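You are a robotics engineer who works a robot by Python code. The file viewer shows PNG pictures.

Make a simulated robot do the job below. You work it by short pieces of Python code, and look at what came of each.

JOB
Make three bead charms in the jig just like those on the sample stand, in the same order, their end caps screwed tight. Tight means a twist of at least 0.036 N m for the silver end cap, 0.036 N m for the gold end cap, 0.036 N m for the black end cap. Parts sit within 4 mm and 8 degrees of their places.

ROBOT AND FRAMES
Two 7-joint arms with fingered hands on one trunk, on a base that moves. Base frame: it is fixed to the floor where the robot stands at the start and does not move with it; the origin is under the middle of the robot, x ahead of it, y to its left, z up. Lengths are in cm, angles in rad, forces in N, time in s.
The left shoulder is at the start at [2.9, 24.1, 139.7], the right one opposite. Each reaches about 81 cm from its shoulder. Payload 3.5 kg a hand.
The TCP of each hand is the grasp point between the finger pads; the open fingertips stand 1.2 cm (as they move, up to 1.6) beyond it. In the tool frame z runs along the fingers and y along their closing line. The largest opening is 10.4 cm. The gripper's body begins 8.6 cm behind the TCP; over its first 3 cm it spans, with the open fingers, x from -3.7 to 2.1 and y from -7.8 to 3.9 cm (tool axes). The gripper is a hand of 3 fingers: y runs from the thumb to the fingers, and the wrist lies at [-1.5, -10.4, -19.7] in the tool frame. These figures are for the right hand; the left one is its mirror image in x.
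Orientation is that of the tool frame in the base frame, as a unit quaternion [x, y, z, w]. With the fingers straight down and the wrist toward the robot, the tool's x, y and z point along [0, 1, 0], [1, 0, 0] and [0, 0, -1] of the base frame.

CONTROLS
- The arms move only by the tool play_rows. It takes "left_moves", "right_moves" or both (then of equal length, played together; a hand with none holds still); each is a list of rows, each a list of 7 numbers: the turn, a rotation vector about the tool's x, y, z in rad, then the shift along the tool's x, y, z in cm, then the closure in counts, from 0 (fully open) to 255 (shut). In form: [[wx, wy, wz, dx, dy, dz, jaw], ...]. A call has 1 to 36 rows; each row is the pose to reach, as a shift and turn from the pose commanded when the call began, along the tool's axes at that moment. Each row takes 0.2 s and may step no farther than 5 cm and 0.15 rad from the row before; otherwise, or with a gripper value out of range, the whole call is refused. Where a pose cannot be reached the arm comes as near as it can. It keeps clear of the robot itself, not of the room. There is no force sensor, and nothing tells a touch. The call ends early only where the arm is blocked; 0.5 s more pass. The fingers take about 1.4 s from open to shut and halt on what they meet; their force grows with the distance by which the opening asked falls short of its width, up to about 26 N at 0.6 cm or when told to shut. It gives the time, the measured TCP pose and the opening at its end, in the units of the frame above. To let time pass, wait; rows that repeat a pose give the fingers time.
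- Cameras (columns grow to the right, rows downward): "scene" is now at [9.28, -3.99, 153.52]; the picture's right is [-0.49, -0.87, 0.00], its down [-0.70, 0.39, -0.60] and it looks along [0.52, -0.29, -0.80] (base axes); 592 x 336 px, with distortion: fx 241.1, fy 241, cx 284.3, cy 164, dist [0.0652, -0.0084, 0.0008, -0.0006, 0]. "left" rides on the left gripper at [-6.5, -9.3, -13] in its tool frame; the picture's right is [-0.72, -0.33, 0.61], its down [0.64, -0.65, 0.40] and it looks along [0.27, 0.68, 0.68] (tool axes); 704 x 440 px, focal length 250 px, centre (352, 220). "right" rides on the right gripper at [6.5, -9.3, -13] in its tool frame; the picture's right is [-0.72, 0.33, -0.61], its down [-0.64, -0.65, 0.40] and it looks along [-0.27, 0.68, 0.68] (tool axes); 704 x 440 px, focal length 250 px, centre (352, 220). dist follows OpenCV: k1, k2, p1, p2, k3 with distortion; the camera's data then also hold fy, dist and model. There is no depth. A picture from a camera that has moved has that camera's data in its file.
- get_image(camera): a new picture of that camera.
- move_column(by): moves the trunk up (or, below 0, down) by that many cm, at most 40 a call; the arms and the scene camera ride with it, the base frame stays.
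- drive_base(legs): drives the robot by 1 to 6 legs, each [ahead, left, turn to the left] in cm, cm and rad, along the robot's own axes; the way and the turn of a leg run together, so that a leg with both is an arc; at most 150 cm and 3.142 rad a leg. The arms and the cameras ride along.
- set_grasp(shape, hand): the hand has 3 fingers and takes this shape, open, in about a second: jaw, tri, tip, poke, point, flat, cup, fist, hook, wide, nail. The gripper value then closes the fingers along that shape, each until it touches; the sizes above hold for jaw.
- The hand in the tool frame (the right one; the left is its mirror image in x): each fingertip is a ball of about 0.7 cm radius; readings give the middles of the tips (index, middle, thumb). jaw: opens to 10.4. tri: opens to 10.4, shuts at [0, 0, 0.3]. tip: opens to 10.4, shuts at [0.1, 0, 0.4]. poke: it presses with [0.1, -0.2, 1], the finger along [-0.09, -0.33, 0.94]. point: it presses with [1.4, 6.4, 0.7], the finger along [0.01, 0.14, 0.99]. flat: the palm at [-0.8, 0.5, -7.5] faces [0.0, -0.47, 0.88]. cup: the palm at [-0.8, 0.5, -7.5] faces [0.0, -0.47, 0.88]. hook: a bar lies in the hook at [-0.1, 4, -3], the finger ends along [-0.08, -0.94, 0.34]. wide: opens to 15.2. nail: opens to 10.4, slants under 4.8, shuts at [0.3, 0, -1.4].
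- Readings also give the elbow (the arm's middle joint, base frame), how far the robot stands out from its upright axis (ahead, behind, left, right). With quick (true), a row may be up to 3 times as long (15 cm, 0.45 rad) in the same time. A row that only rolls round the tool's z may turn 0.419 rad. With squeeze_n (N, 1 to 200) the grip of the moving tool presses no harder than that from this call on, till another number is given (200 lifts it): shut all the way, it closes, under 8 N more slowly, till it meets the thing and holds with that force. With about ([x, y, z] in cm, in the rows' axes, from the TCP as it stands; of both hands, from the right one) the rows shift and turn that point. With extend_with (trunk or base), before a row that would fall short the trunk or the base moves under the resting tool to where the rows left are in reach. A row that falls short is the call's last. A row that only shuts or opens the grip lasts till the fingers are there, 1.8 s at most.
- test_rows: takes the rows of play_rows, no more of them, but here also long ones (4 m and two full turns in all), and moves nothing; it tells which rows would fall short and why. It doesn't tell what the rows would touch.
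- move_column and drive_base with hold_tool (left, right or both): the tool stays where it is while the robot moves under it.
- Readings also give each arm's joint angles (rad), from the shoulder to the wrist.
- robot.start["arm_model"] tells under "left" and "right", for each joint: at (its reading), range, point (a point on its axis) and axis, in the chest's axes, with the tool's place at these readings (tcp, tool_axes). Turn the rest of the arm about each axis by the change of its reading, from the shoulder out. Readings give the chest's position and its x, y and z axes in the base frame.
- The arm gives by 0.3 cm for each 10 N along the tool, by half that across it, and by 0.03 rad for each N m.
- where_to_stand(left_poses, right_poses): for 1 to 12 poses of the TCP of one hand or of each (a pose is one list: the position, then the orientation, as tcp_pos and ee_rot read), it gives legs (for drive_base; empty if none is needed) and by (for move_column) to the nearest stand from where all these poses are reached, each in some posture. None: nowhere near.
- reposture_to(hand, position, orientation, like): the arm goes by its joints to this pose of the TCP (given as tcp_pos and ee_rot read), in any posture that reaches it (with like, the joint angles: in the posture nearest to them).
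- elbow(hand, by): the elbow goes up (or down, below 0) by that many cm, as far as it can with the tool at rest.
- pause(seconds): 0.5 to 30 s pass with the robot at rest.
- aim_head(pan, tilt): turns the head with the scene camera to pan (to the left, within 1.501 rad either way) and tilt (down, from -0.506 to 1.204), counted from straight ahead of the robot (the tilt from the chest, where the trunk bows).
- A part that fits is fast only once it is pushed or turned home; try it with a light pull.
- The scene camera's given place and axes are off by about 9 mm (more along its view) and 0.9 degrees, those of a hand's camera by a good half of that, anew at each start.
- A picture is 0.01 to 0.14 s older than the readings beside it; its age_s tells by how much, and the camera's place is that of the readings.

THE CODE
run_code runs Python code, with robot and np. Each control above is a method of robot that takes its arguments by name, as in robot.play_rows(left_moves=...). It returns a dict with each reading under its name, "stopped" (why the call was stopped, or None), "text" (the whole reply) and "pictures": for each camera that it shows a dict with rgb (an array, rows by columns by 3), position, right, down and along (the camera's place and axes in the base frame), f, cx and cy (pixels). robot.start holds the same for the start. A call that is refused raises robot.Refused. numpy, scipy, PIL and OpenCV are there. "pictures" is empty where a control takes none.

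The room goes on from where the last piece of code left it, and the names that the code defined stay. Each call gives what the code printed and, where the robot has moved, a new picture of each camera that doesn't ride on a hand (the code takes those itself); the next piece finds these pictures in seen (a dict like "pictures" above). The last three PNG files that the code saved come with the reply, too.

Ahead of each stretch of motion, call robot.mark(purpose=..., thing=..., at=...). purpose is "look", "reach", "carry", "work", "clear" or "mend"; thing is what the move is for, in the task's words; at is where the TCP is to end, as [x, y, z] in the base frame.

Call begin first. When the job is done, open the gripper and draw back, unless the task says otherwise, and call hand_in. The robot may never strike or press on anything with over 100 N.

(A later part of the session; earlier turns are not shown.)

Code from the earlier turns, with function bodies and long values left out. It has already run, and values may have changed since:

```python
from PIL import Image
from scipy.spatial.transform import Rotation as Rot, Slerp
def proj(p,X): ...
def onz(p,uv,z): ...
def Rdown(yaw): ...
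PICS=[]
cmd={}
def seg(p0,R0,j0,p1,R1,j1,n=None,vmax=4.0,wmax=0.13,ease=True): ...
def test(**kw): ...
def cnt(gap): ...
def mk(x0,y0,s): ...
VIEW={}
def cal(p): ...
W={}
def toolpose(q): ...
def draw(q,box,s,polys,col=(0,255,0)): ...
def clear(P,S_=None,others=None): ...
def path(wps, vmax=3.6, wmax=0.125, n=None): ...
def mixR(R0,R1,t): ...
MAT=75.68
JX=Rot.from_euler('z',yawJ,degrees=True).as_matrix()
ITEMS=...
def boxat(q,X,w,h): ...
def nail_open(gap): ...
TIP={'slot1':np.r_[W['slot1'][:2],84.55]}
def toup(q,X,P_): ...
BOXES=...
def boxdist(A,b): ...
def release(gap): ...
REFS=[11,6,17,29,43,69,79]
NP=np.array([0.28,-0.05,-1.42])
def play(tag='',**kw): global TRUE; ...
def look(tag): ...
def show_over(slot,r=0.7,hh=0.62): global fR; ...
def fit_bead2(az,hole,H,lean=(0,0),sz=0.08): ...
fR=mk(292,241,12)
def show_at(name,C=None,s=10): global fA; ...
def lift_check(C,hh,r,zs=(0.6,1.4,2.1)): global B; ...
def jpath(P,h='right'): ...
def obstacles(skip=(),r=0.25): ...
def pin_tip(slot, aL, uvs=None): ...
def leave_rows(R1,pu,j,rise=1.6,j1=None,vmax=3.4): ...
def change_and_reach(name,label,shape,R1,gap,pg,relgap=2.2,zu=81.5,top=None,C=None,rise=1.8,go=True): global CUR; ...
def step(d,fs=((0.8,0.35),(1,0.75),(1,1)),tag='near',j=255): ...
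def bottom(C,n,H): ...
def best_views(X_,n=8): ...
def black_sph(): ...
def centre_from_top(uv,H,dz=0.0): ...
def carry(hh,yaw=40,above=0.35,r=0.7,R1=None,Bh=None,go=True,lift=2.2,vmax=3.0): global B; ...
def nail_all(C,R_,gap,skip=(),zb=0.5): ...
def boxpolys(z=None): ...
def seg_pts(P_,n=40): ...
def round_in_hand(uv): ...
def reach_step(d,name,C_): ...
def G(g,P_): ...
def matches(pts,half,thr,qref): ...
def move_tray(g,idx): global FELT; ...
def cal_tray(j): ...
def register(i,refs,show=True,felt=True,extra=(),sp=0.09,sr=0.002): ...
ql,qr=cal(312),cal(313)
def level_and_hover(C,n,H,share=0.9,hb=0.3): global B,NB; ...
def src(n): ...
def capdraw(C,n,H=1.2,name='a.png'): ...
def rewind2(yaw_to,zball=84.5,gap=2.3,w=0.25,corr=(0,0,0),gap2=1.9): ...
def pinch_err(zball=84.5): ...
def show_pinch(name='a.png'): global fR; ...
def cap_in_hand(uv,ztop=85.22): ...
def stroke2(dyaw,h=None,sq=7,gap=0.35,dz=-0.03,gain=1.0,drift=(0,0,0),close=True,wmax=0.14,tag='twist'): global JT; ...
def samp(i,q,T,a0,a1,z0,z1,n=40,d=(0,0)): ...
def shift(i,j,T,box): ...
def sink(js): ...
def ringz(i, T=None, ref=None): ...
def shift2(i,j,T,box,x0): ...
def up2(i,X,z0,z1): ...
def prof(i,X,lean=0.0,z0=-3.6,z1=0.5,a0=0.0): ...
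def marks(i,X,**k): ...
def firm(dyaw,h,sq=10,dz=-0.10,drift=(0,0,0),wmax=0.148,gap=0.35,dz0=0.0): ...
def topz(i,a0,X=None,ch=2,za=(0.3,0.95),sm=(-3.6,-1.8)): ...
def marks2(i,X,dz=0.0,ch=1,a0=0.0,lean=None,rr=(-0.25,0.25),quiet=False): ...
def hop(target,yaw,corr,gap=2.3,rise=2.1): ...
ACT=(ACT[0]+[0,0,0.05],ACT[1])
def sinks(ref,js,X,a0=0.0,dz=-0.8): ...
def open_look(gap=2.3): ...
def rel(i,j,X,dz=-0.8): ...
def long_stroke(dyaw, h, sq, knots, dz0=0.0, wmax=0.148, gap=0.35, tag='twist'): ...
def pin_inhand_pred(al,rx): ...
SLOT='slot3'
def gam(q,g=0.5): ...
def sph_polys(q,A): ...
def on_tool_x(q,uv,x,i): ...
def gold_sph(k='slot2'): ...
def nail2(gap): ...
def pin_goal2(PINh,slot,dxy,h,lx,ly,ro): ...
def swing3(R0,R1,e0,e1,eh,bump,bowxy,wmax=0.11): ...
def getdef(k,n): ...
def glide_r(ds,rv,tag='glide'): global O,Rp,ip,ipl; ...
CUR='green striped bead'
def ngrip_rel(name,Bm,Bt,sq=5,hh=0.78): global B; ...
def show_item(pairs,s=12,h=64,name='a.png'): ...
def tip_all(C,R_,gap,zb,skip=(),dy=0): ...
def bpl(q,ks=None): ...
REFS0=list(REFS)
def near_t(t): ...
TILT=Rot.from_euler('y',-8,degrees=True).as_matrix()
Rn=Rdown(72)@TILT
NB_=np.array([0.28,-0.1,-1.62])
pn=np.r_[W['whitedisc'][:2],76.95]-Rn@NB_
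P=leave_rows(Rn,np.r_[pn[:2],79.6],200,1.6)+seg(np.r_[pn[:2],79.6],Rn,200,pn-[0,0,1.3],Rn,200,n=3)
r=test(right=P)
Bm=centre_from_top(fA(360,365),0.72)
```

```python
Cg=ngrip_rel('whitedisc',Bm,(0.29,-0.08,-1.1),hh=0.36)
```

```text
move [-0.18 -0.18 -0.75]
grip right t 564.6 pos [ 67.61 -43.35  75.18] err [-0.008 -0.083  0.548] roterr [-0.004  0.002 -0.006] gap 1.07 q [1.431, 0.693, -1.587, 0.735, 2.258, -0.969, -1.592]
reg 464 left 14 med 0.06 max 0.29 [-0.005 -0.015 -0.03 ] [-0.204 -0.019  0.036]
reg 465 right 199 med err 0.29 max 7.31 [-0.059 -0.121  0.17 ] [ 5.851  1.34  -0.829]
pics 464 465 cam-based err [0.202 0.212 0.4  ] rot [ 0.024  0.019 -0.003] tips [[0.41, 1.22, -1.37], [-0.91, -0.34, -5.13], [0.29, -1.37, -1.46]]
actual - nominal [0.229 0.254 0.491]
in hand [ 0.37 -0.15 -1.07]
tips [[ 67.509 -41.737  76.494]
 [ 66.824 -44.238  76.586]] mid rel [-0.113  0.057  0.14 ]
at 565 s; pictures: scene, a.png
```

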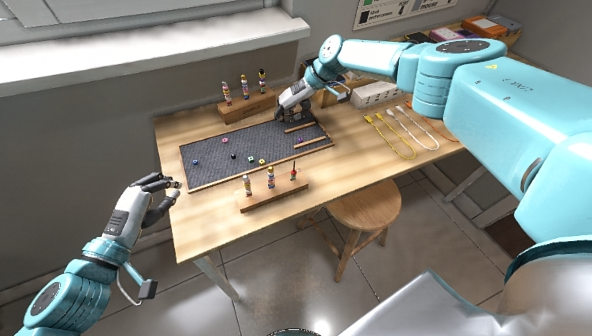

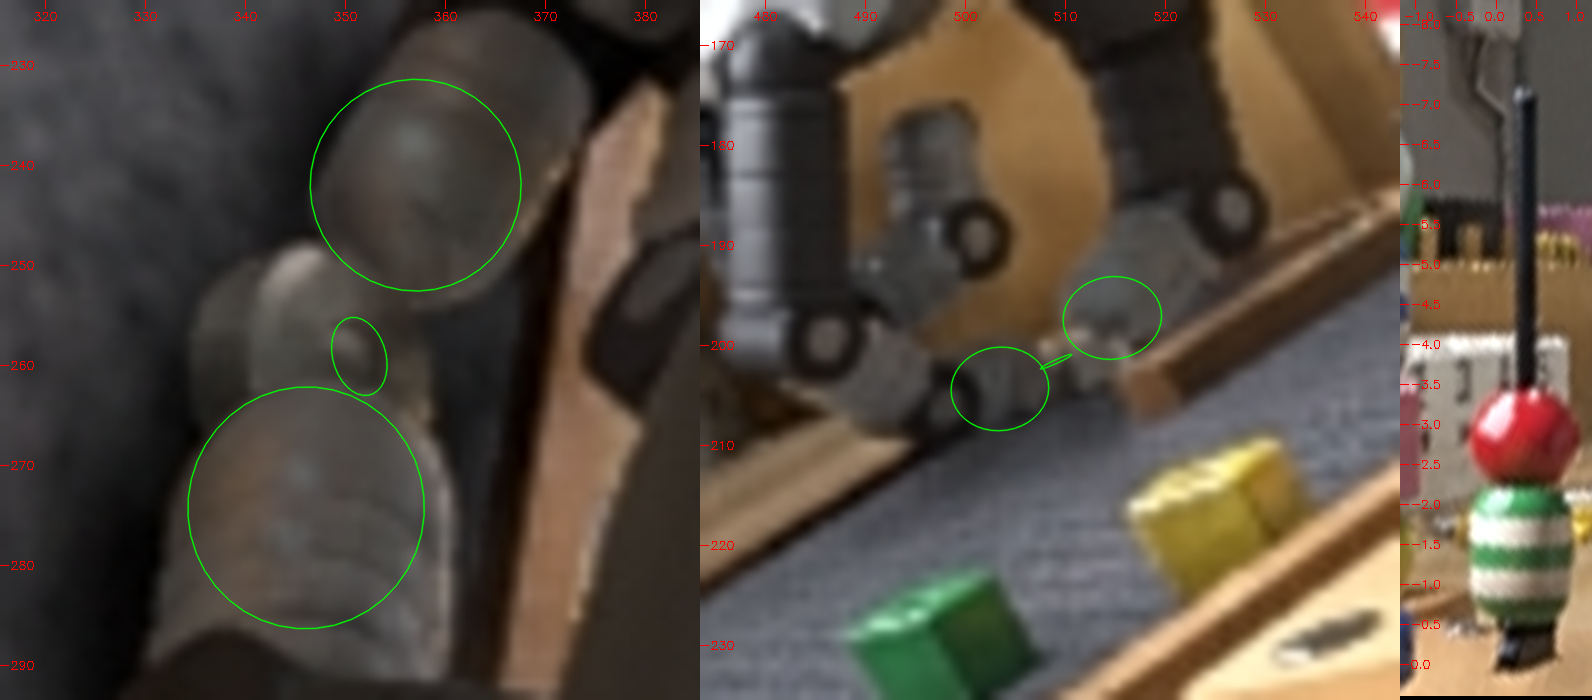

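```python
lift_check(ACT[0]+ACT[1]@np.array([0.37,-0.13,-1.05]),0.36,0.72)
```

```text
[ 0.37 -0.13 -1.05]
lift right t 565.6 pos [ 67.69 -43.31  77.19] err [ 0.054 -0.051  0.45 ] roterr [-0.007  0.002 -0.006] gap 1.03 q [1.471, 0.737, -1.59, 0.819, 2.225, -0.972, -1.527]
reg 466 left 12 med 0.1 max 0.24 [ 0.003  0.011 -0.005] [-0.053  0.064 -0.738]
reg 467 right 231 med err 0.3 max 6.8 [-0.301 -0.013  0.056] [ 6.728  2.874 -1.023]
pics 466 467 cam-based err [0.108 0.221 0.341] rot [-0.082 -0.112 -0.022] tips [[0.41, 1.22, -1.37], [-0.85, -0.32, -5.61], [0.29, -1.37, -1.46]]
actual - nominal [0.154 0.272 0.439]
(315, 228, 379, 292)
at 566 s; pictures: scene, a.png
```

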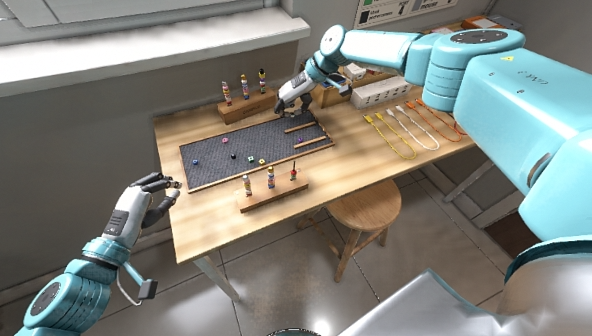

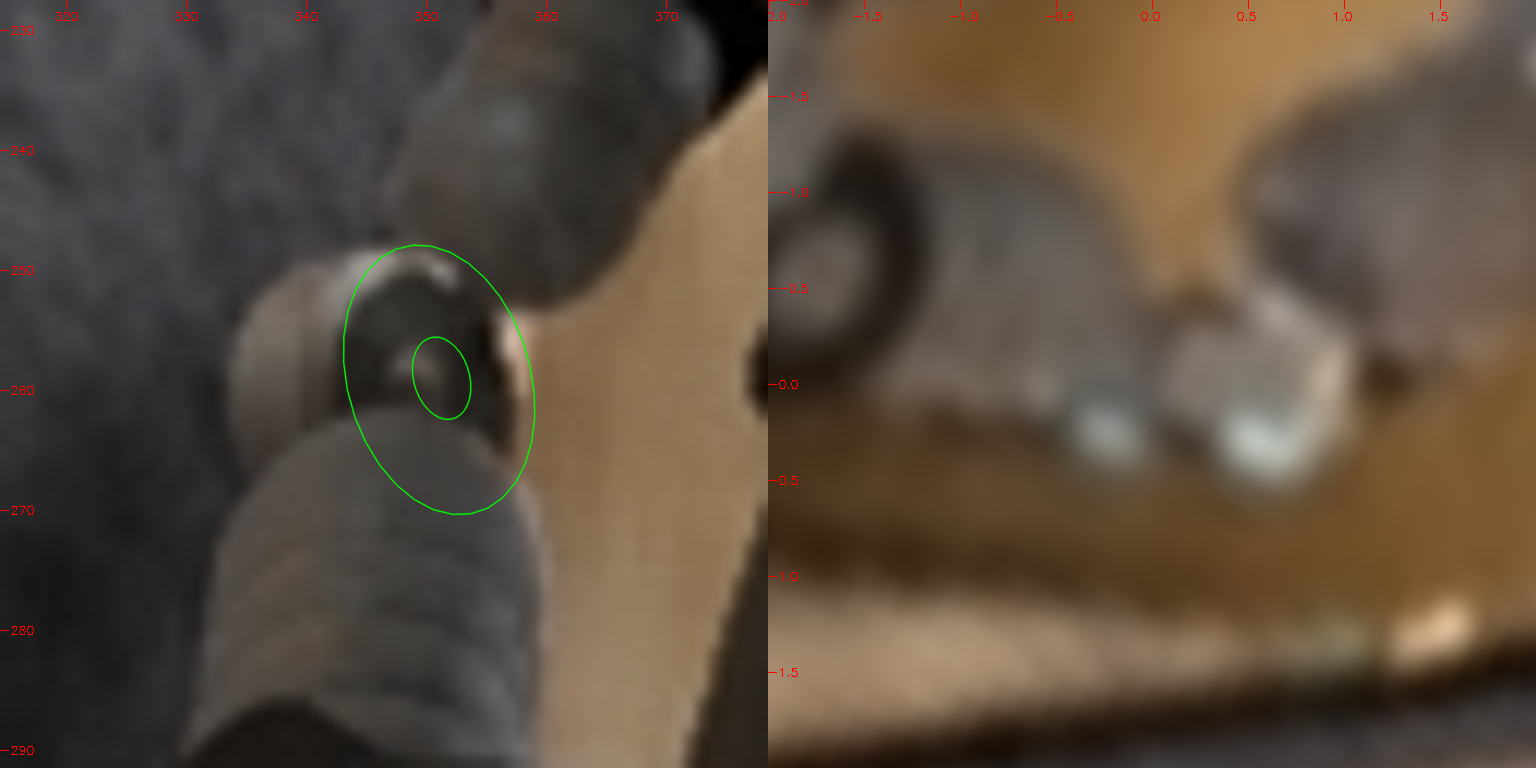

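```python
REFS[:]=REFS0;TIP['slot3']=np.r_[W['slot3'][:2]+(JX@[0.0,0.1,0])[:2],84.55]
carry(0.36,above=0.45,r=0.75,R1=Rdown(36)@TILT,Bh=(0.42,-0.13,-1.02),lift=0,vmax=2.8)
```

```text
14 [[ 2.2  3.8  5.7  7.3  8.3  9.   9.6 10.1  8.9  8.7  8.6  8.1  7.7  7.6]
 [29.3 28.4 27.3 26.2 25.  23.9 22.8 21.9 21.1 20.5 20.3 20.2 20.1 20.1]
 [17.6 16.7 15.6 14.2 12.3  9.7  7.2  4.8  2.8  1.6  1.4  0.9  0.5  0.4]]
every row is in reach
right fingertips at the last pose, as now bent (base frame): [[49.3, -31.5, 86.2], [48.5, -32.9, 90.6], [47.2, -33.1, 86.3]]
carry right t 568.9 pos [ 48.7  -32.61  84.7 ] err [0.147 0.099 0.292] roterr [-0.004  0.006 -0.008] gap 0.84 q [1.827, 1.21, -1.962, 2.36, 0.789, -0.885, 0.764]
reg 468 left 13 med 0.09 max 2.28 [-0.024 -0.001 -0.038] [-0.628  0.148  0.46 ]
reg 469 right 98 med err 0.12 max 3.36 [ 0.038 -0.09  -0.091] [-1.266  0.694  1.386]
pics 468 469 cam-based err [0.135 0.163 0.342] rot [-0.151  0.341 -0.292] tips [[0.3, 1.19, -1.35], [-0.86, -0.25, -5.67], [0.29, -1.37, -1.46]]
actual - nominal [0.166 0.218 0.43 ]
bead rel tip [0.142 0.168 1.154]
(304, 233, 368, 297)
at 569 s; pictures: scene, a.png
```

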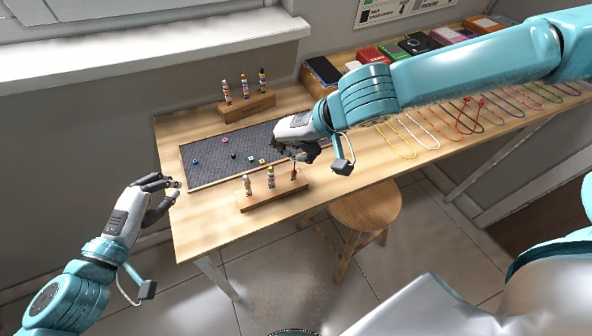

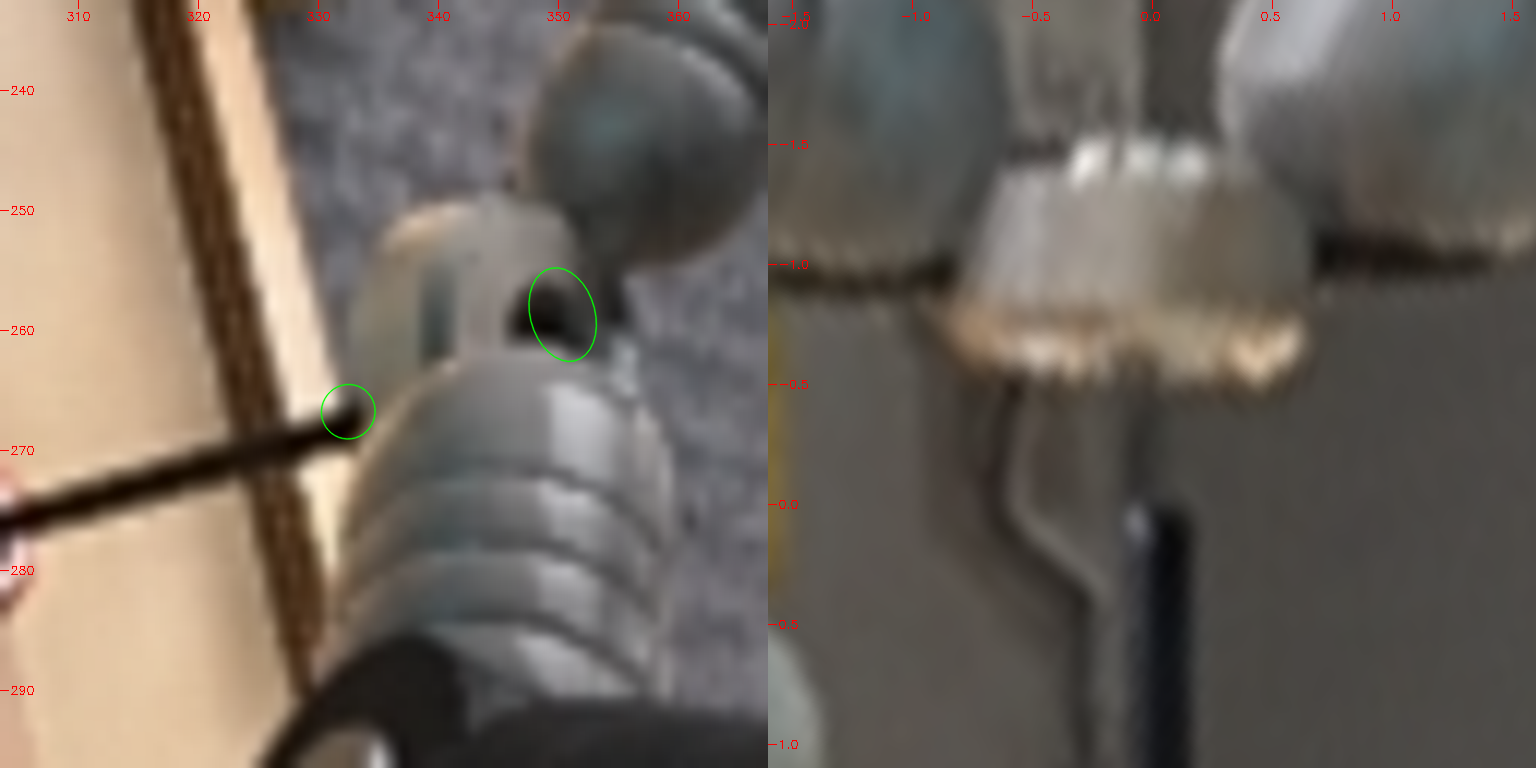

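```python
Told=pin_tip(SLOT,0.02,[fR(150,480),fR(320,428)]);da=toup(ql,Told,TIP[SLOT])[0,0]
C,n=fit_bead2((-0.10-da,0.66),fR(545,318),0.72,lean=(0,0));b=bottom(C,n,0.72)
def ring(C,n,r,h):
    b1=np.cross(n,[0,1,0]);b1/=np.linalg.norm(b1);b2=np.cross(n,b1);t=np.linspace(0,2*np.pi,33);return C+n*h+r*(np.cos(t)[:,None]*b1+np.sin(t)[:,None]*b2)
def show_rings(C,n,rs,g=0.6):
    bx=boxat(qr,C,44,44);a=draw(gam(qr,g),bx,18,[proj(qr,ring(C,n,r_,h_)) for r_,h_ in rs]);a0=draw(gam(qr,g),bx,18,[]);Image.fromarray(np.hstack([a0,a])).save('a.png');print(bx)
show_rings(C,n,[(0.75,-0.24),(0.75,0.24),(0.62,0.36),(0.2,0.36)])
```

```text
tip moved [-0.009 -0.043] rel slot [-0.01  0.06  7.2 ]
centre rel tip [0.075 0.22  1.13 ] n [0. 0. 1.] res [-0.4  1.6 -0.6  0.4] in hand [ 0.475 -0.187 -1.003]
bottom rel tip [0.07 0.22 0.77]
(323, 238, 367, 282)
at 569 s; pictures: a.png
```

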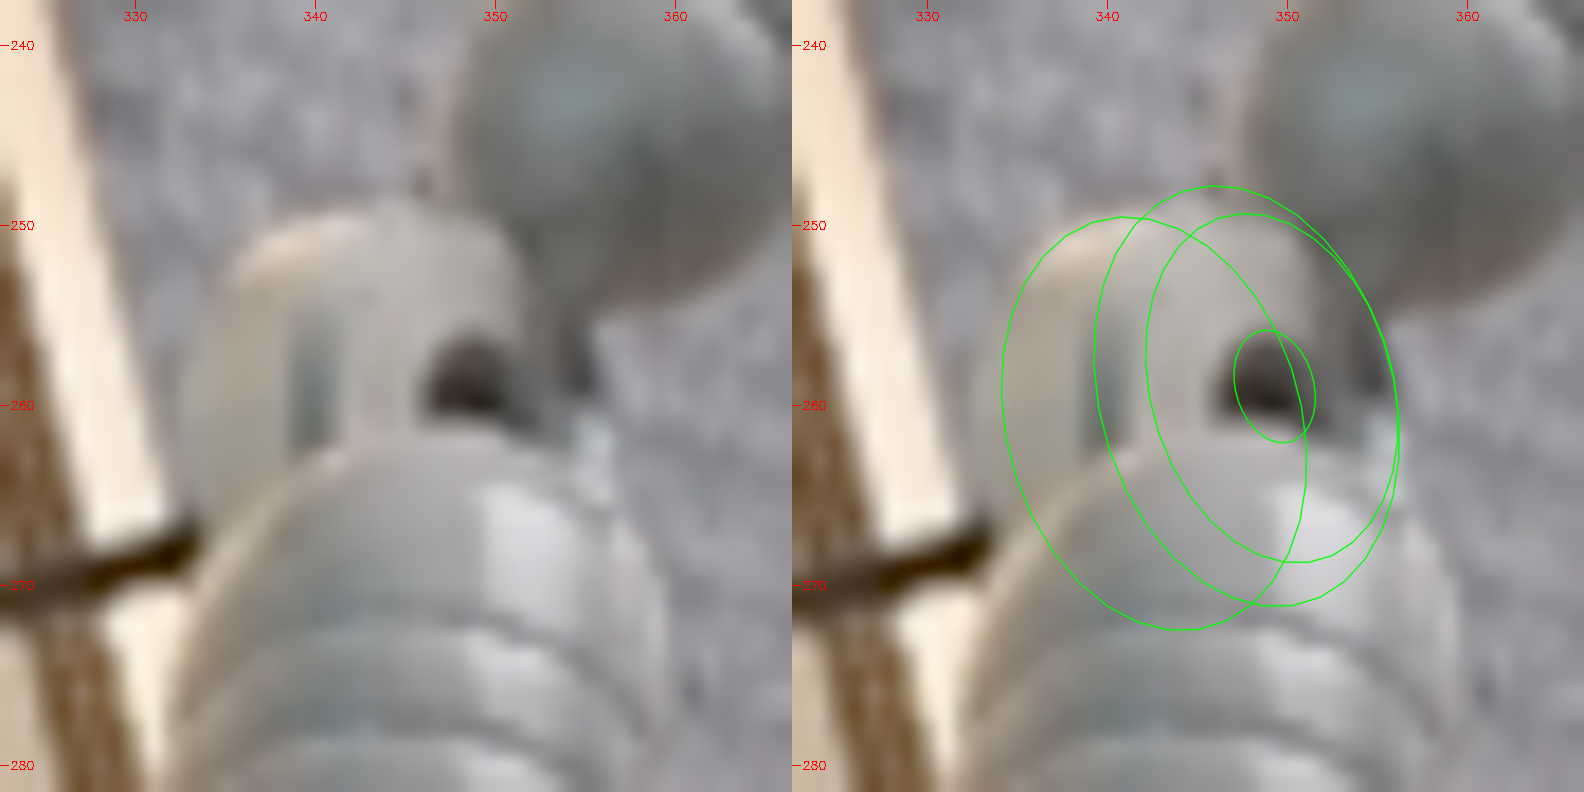

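```python
C=C-[0,0.01,0.08];B=ACT[1].T@(C-ACT[0]);step([-0.07,-0.21,-0.42]);show_over(SLOT,0.75,0.36)
```

```text
near right t 569.6 pos [ 48.52 -32.86  84.47] err [0.034 0.07  0.483] roterr [-0.001  0.    -0.003] gap 0.83 q [1.82, 1.218, -1.963, 2.36, 0.782, -0.878, 0.759]
reg 470 left 12 med 0.06 max 0.23 [ 0.011  0.001 -0.003] [-0.078  0.062 -0.513]
reg 471 right 95 med err 0.09 max 3.51 [-0.112 -0.013 -0.08 ] [-1.474 -0.339  1.419]
pics 470 471 cam-based err [0.064 0.165 0.536] rot [ 0.007  0.051 -0.073] tips [[0.3, 1.19, -1.35], [-0.86, -0.25, -5.67], [0.29, -1.37, -1.46]]
actual - nominal [0.097 0.209 0.622]
asked [-0.07 -0.21 -0.42] moved [-0.14 -0.22 -0.23]
bead rel tip [-0.063 -0.008  0.823]
(307, 229, 371, 293)
at 570 s; pictures: scene, a.png
```

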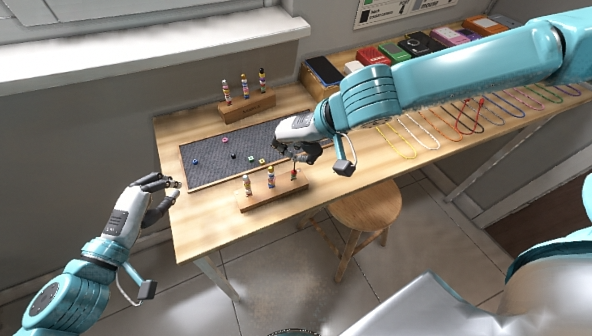

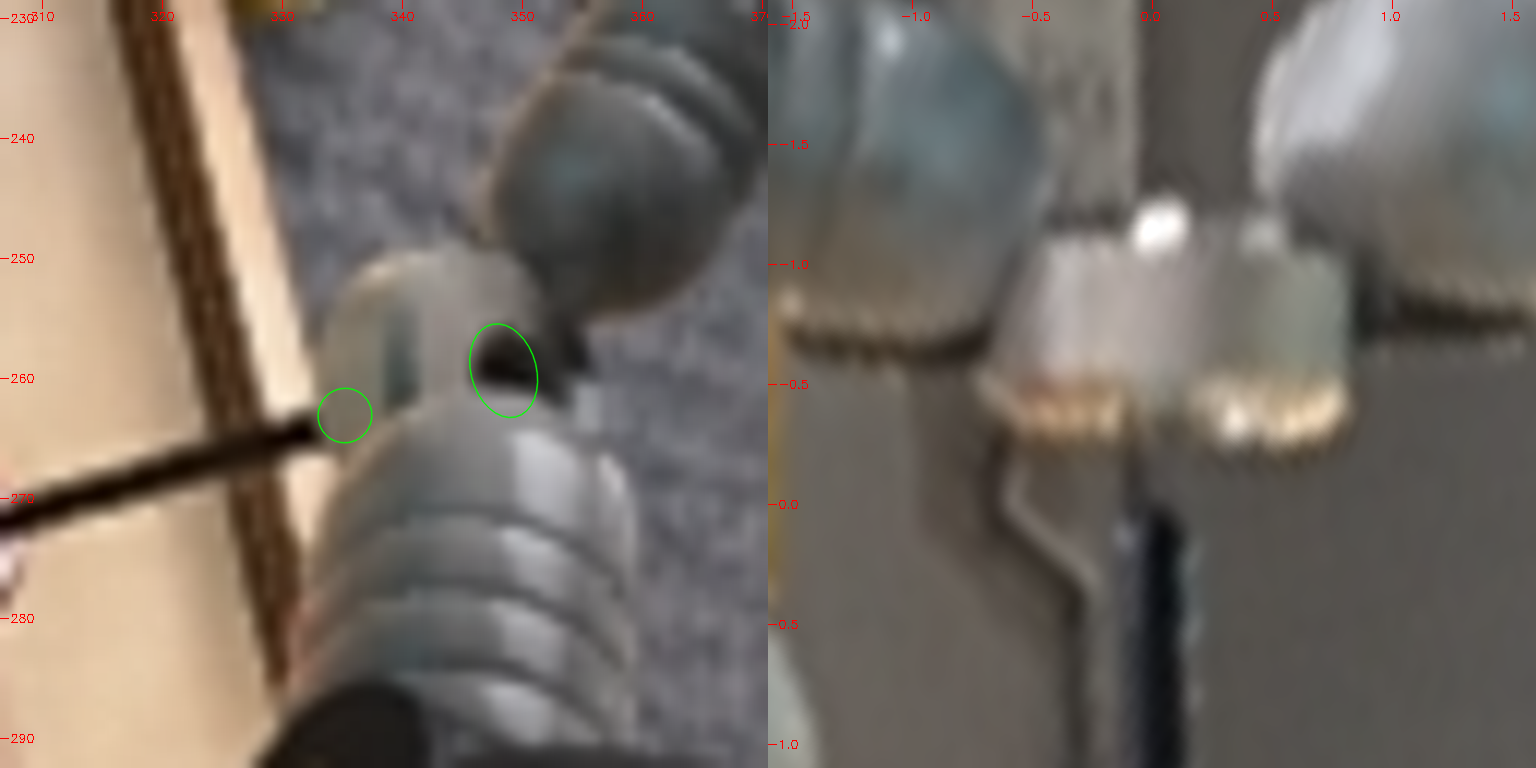

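```python
step([0.06,0.01,-1.08],fs=((1,0.12),(1,0.42),(1,0.75),(1,1)),tag='thread');show_over(SLOT,0.75,0.36)
```

```text
thread right t 570.7 pos [ 48.59 -32.76  83.42] err [0.058 0.162 0.475] roterr [0.002 0.002 0.001] gap 0.83 q [1.784, 1.204, -1.969, 2.344, 0.735, -0.864, 0.784]
reg 472 left 14 med 0.13 max 0.42 [ 0.013 -0.001 -0.003] [-0.136  0.101 -0.351]
reg 473 right 94 med err 0.1 max 2.83 [-0.036  0.034 -0.111] [-2.088  0.373  1.624]
pics 472 473 cam-based err [0.074 0.269 0.394] rot [0.028 0.107 0.035] tips [[0.3, 1.19, -1.35], [-0.86, -0.25, -5.67], [0.29, -1.37, -1.46]]
actual - nominal [0.094 0.311 0.518]
asked [ 0.06  0.01 -1.08] moved [ 0.06  0.11 -1.18]
bead rel tip [-0.005  0.103 -0.36 ]
(320, 227, 384, 291)
at 571 s; pictures: scene, a.png
```

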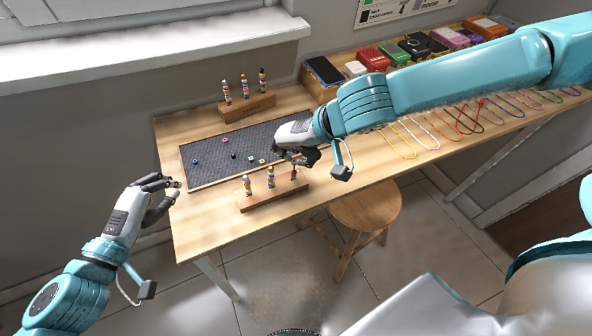

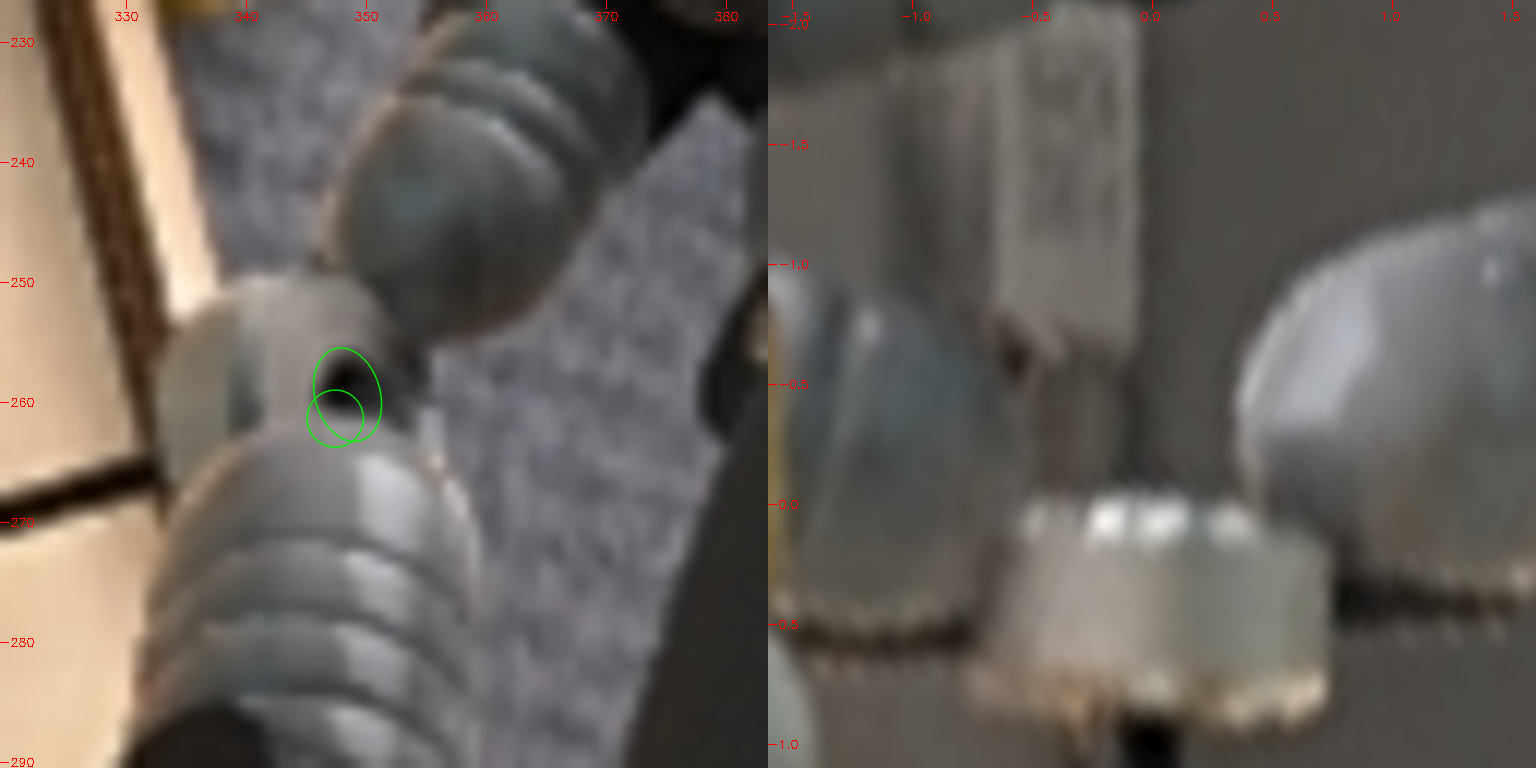

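```python
print(best_views(W['purpleround']))
show_item([(449,'purpleround'),(455,'purpleround'),(465,'purpleround'),(473,'purpleround')],s=12,h=64)
for y_ in range(64,101,5): print(y_,nail_all(W['purpleround'],Rdown(y_),2.0,['purpleround'],zb=0.85))
```

```text
[(13.7, 465), (14.2, 463), (14.6, 267), (14.7, 261), (14.9, 265), (15.3, 259), (15.3, 467), (16.3, 269)]
64 [('d2', -0.4), ('d1', 1.6), ('front', 1.64)]
69 [('d2', -0.3), ('d1', 1.93), ('front', 1.95)]
74 [('d2', -0.17), ('front', 2.27), ('d1', 2.28)]
79 [('d2', 0.04), ('front', 2.61), ('d1', 2.65)]
84 [('d2', 0.28), ('front', 2.95), ('d1', 3.02)]
89 [('d2', 0.08), ('front', 2.76), ('d1', 3.07)]
94 [('d2', -0.13), ('front', 2.42), ('d1', 2.72)]
99 [('d2', -0.35), ('front', 2.09), ('d1', 2.38)]
at 571 s; pictures: a.png
```

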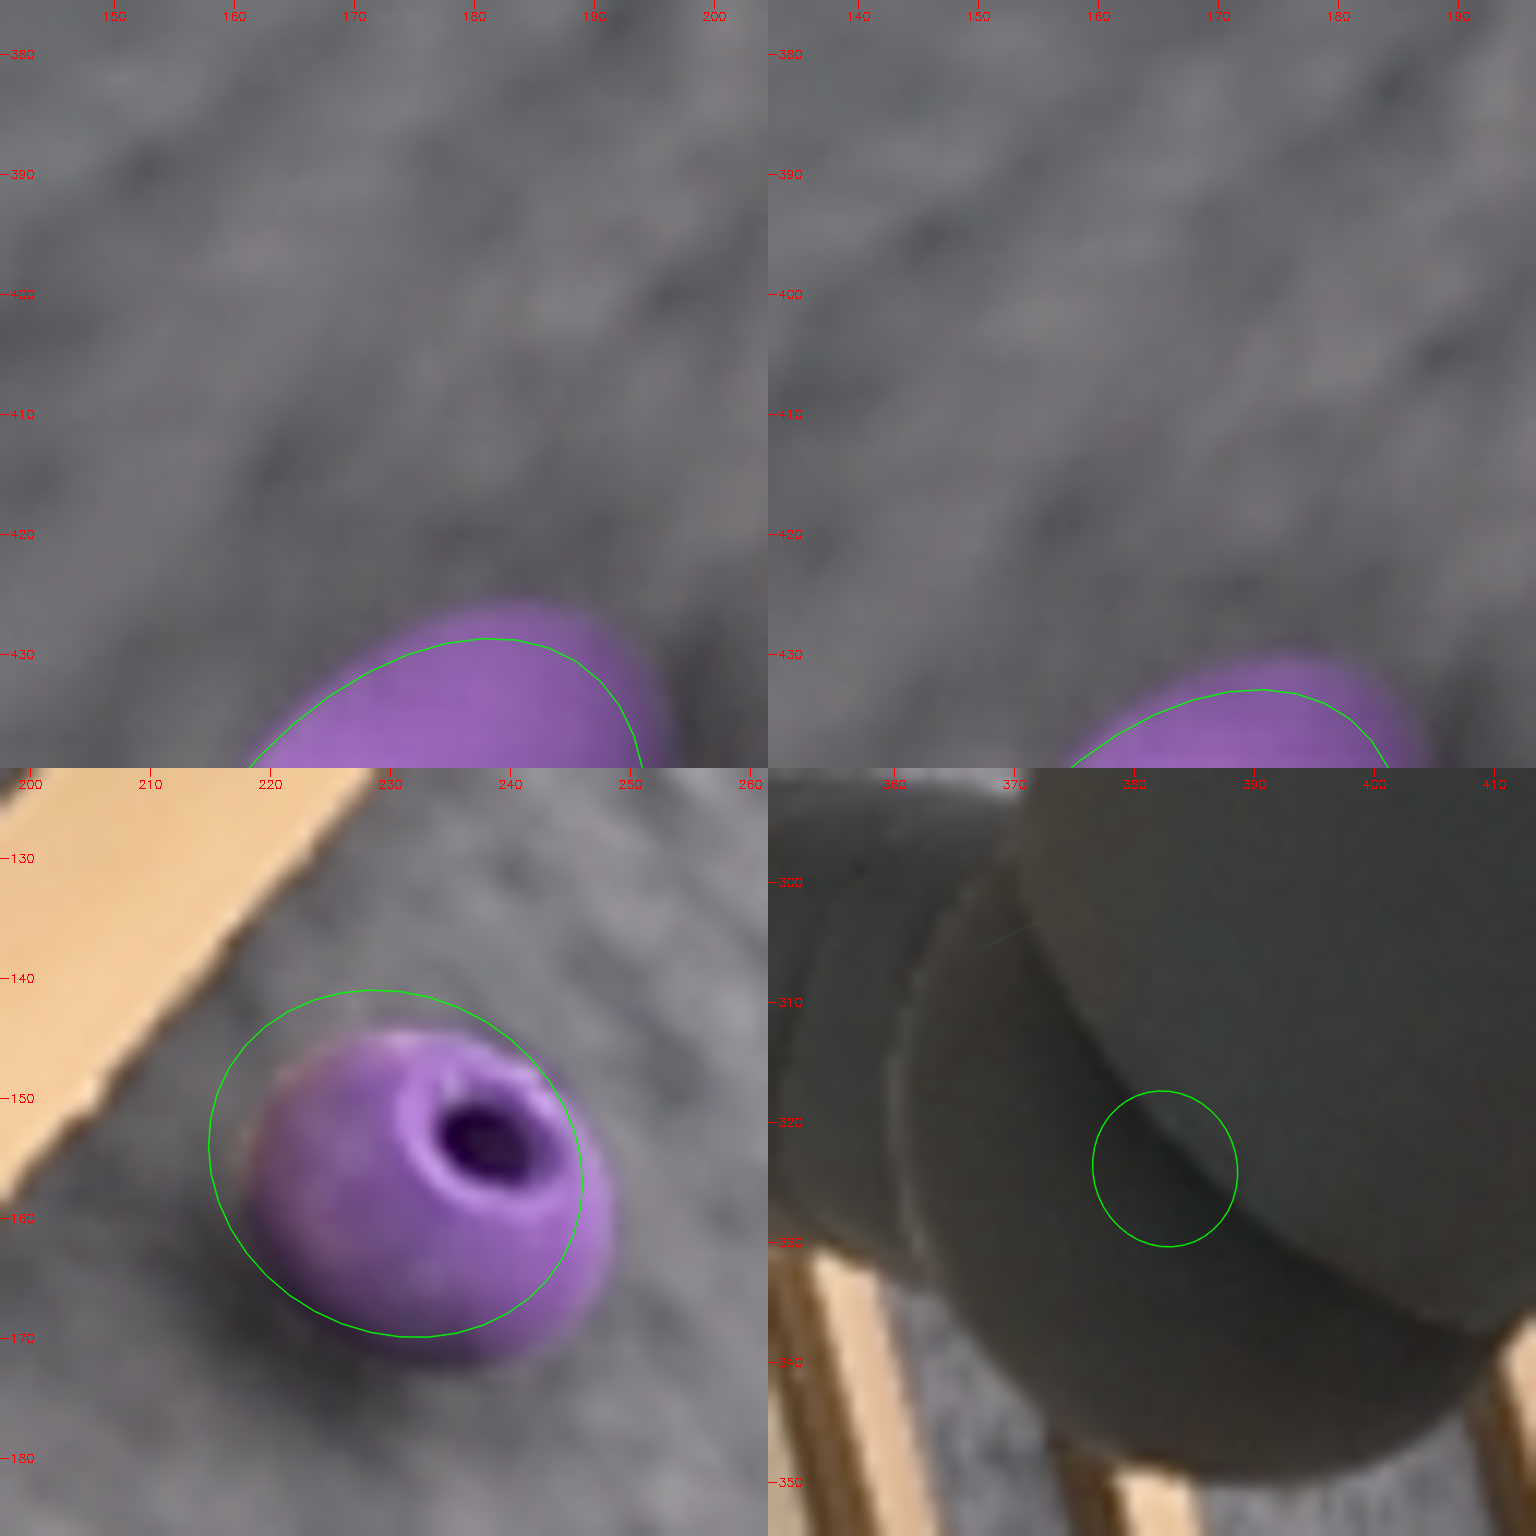

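```python
q=cal(465);bx=boxat(q,np.r_[W['purpleround'][:2],MAT+0.62],64,64);f_=mk(bx[0],bx[1],12);Xp=onz(q,f_(430,1202-768),MAT+0.62);print(Xp,onz(q,f_(495,1143-768),MAT+1.22))
Ed=[onz(q,f_(*a),76.44) for a in((20,1178-768),(340,810-768))];print(Ed,[boxdist(np.array([np.r_[e_,0]]),BOXES['d2']) for e_ in Ed],boxdist(np.array([np.r_[Xp,0]]),BOXES['d2']))
W['purpleround'][:2]=Xp[:2];ITEMS['purpleround']=W['purpleround']
def nail_next(name,label,R1,gap,zball,top,relgap,rise=1.5,zv=3.6,go=True):
    global CUR
    p0,R0=cmd['right'];j=cnt(gap);p1=np.r_[W[name][:2],zball]-R1@NB_;d=(p1-p0)*[1,1,0];u=d/np.linalg.norm(d)
    w=[(p0,R0,j),(p0+[0,0,rise]+u*0.25,R0,j),(p0+d*0.5+[0,0,rise*0.7],mixR(R0,R1,0.5),j),(p1-u*0.6+[0,0,zv],mixR(R0,R1,0.97),j),(p1+[0,0,1.3],R1,j),(p1,R1,j)]
    P=path(w,vmax=3.2,wmax=0.12);cl=clear(P,S_=nail_open(gap+0.1),others=obstacles([name]));print(len(P),cl);r=test(right=P)
    if not go: return
    assert cl[1].min()>0.9 and cl[2].min()>0.1 and r['text'].startswith('every')
    release(relgap);CUR=label;robot.mark(purpose='reach',thing=CUR,at=[float(v) for v in p1]);play('reach',right=P);look('at');show_at(name,np.r_[W[name][:2],MAT+top])
REFS[:]=REFS0+[465];print(nail_all(W['purpleround'],Rdown(84),2.0,['purpleround'],zb=0.85))
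nail_next('purpleround','purple round bead',Rdown(84),2.0,77.25,1.2,2.1)
```

```text
[ 58.775 -41.07   76.3  ] [ 58.801 -41.116  76.9  ]
[array([ 57.547, -42.07 ,  76.44 ]), array([ 57.805, -39.691,  76.44 ])] [np.float64(0.08943464801419693), np.float64(0.08489823234328675)] 1.2004426805698736
[('d2', 0.43), ('d1', 2.87), ('front', 3.1)]
10 [[ 7.5  7.6  7.6  8.9  8.4  7.6  6.2  3.7  1.3  0.3]
 [20.  20.6 21.1 21.7 22.4 23.2 23.9 24.9 25.2 25.3]
 [ 1.1  1.8  3.4  4.9  6.4  7.9  8.3  7.4  6.5  6.2]]
every row is in reach
right fingertips at the last pose, as now bent (base frame): [[59.1, -39.8, 77.5], [60.1, -41.3, 81.9], [58.8, -42.3, 77.7]]
release right t 571.9 pos [ 48.61 -32.76  83.45] err [0.079 0.141 0.526] roterr [ 0.    -0.003  0.001] gap 2.11 q [1.784, 1.204, -1.969, 2.344, 0.735, -0.864, 0.784]
reach right t 574.3 pos [ 59.26 -41.09  76.24] err [ 0.196 -0.09   0.61 ] roterr [-0.004 -0.004  0.007] gap 2.11 q [1.548, 0.876, -1.798, 1.136, 2.321, -1.016, -1.553]
reg 474 left 13 med 0.06 max 0.13 [-0.006  0.003  0.   ] [-0.053  0.174 -0.297]
reg 475 right 125 med err 0.57 max 5.84 [-0.081  0.073 -0.134] [-0.133  1.537 -0.44 ]
pics 474 475 cam-based err [0.08  0.106 0.581] rot [-0.25  -0.535  0.398] tips [[0.28, 1.82, -1.37], [-0.95, -0.38, -4.65], [0.24, -1.79, -1.54]]
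actual - nominal [0.098 0.168 0.685]
tips [[ 58.954 -39.092  77.742]
 [ 58.639 -42.687  77.924]] mid rel [0.022 0.18  0.953]
at 574 s; pictures: scene, a.png
```

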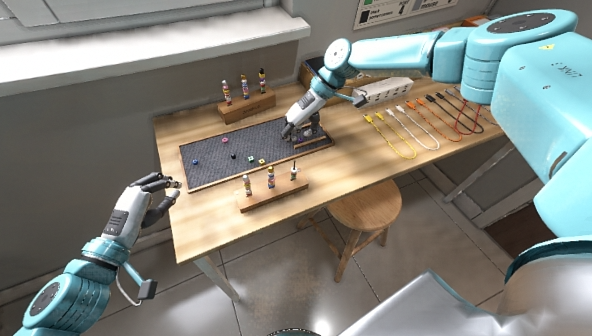

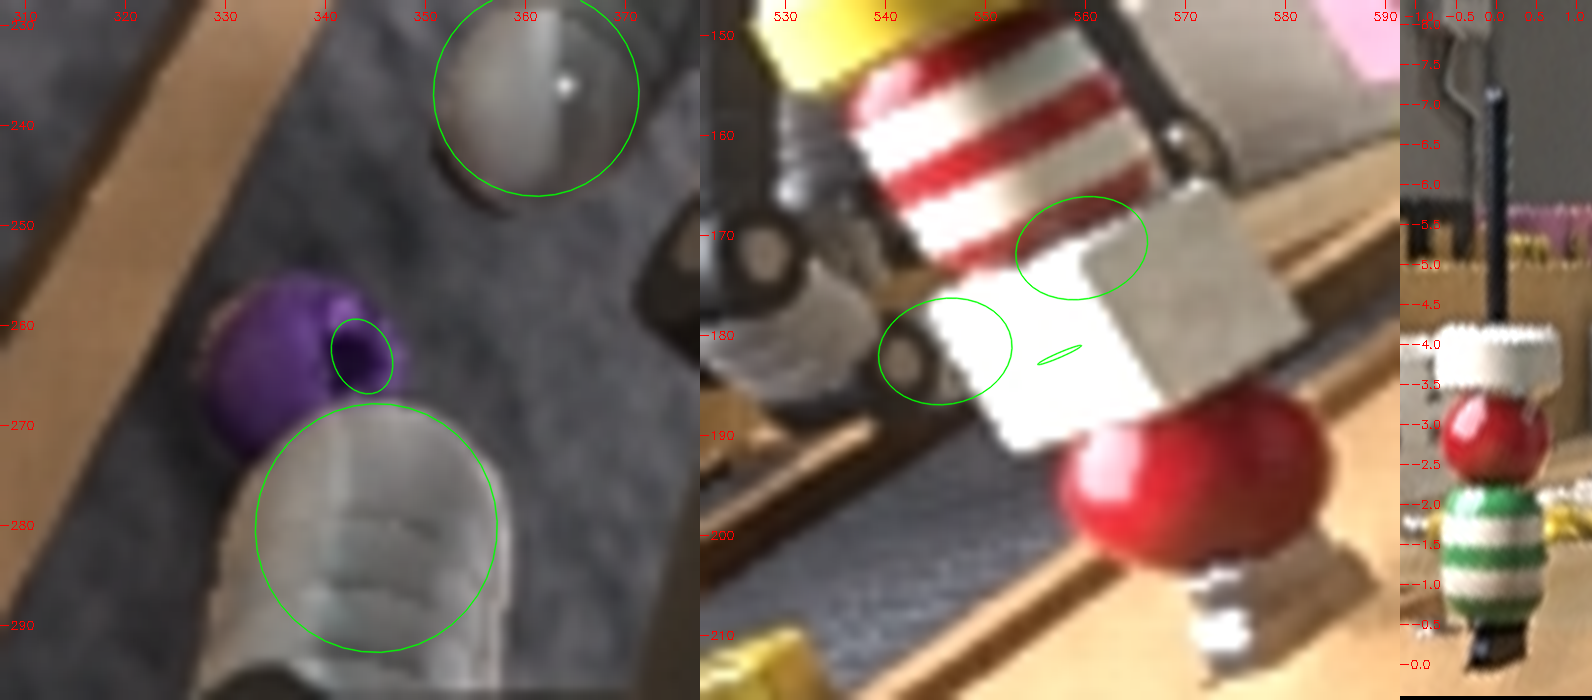

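```python
Bm,Xw=round_in_hand(fA(303,371));B2=centre_from_top(fA(357,354),1.24,dz=-0.04)
Cg=ngrip_rel('purpleround',(Bm+B2)/2,(0.31,-0.08,-1.2),hh=0.58)
```

```text
at [ 58.7  -41.04  76.3 ] in hand [ 0.43 -0.19 -0.09]
at [ 58.73 -41.08  76.3 ] in hand [ 0.39 -0.22 -0.09]
move [-0.1  -0.12 -1.11]
grip right t 576.5 pos [ 59.08 -41.04  75.19] err [0.116 0.11  0.635] roterr [-0.002  0.004 -0.   ] gap 0.86 q [1.522, 0.866, -1.789, 1.117, 2.323, -1.007, -1.571]
reg 476 left 13 med 0.06 max 0.4 [-0.015 -0.015 -0.035] [-0.238 -0.086  0.247]
reg 477 right 117 med err 0.44 max 2.61 [-0.067 -0.036 -0.188] [-1.9    0.004 -1.993]
pics 476 477 cam-based err [0.114 0.182 0.697] rot [-0.18  -0.07  -0.066] tips [[0.47, 0.97, -1.43], [-0.84, -0.41, -5.14], [0.25, -1.4, -1.49]]
actual - nominal [0.134 0.216 0.834]
in hand [ 0.34 -0.13 -1.05]
tips [[ 58.615 -39.987  76.84 ]
 [ 58.6   -42.366  76.917]] mid rel [-0.108 -0.117 -0.001]
at 577 s; pictures: scene, a.png
```

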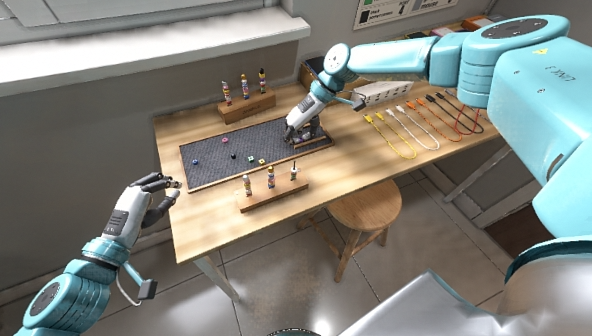

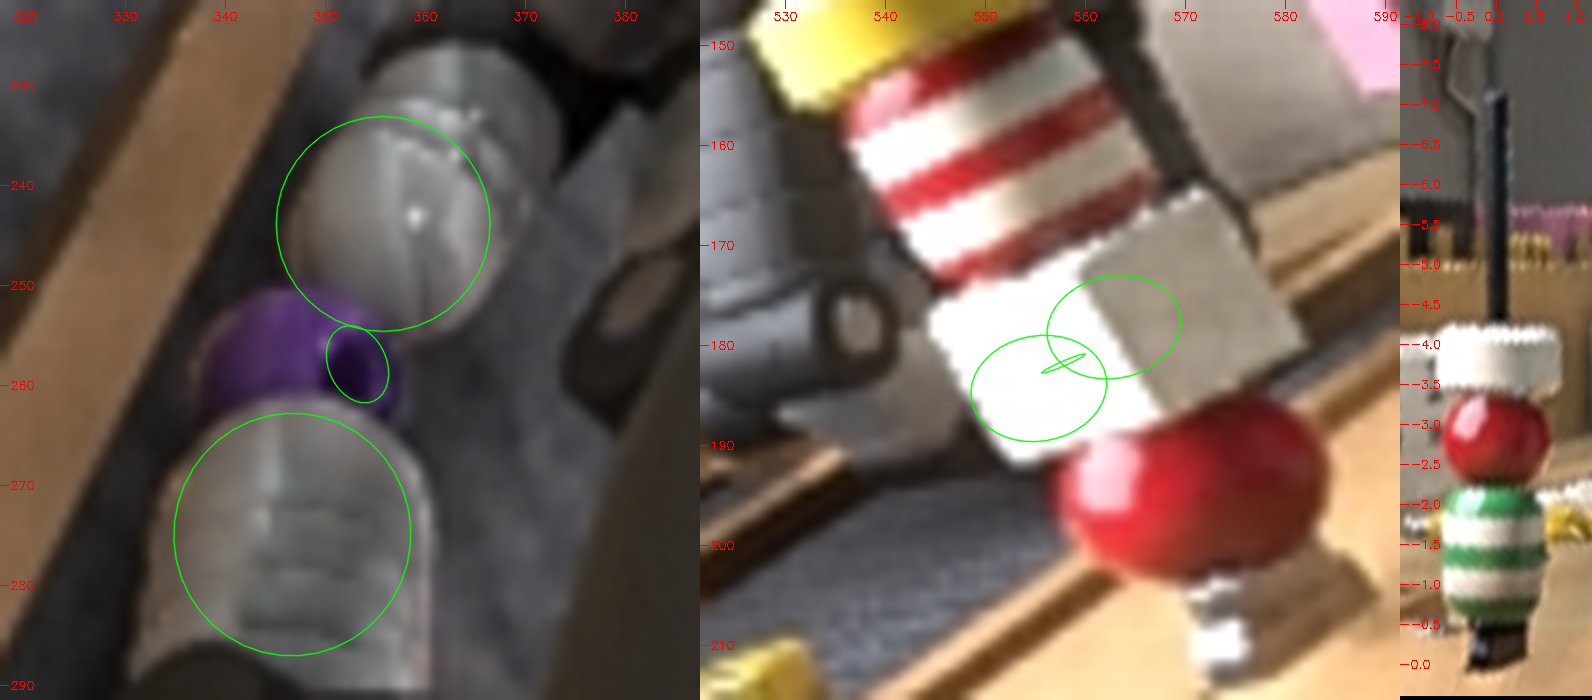

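```python
lift_check(ACT[0]+ACT[1]@np.array([0.35,-0.2,-1.06]),0.58,0.68)
```

```text
[ 0.35 -0.2  -1.06]
lift right t 577.7 pos [ 58.92 -41.17  77.35] err [-0.052 -0.03   0.665] roterr [ 0.003  0.011 -0.001] gap 0.69 q [1.562, 0.895, -1.782, 1.166, 2.302, -1.033, -1.522]
reg 478 left 14 med 0.08 max 0.61 [-0.003 -0.009 -0.021] [-0.201  0.051  0.01 ]
reg 479 right 125 med err 0.45 max 4.34 [-0.061 -0.102 -0.097] [-2.494  1.487 -4.341]
pics 478 479 cam-based err [-0.02   0.112  0.587] rot [ 0.097  0.247 -0.01 ] tips [[0.27, 1.01, -1.32], [-0.87, -0.34, -5.7], [0.25, -1.4, -1.49]]
actual - nominal [0.007 0.155 0.754]
(315, 229, 379, 293)
at 578 s; pictures: scene, a.png
```

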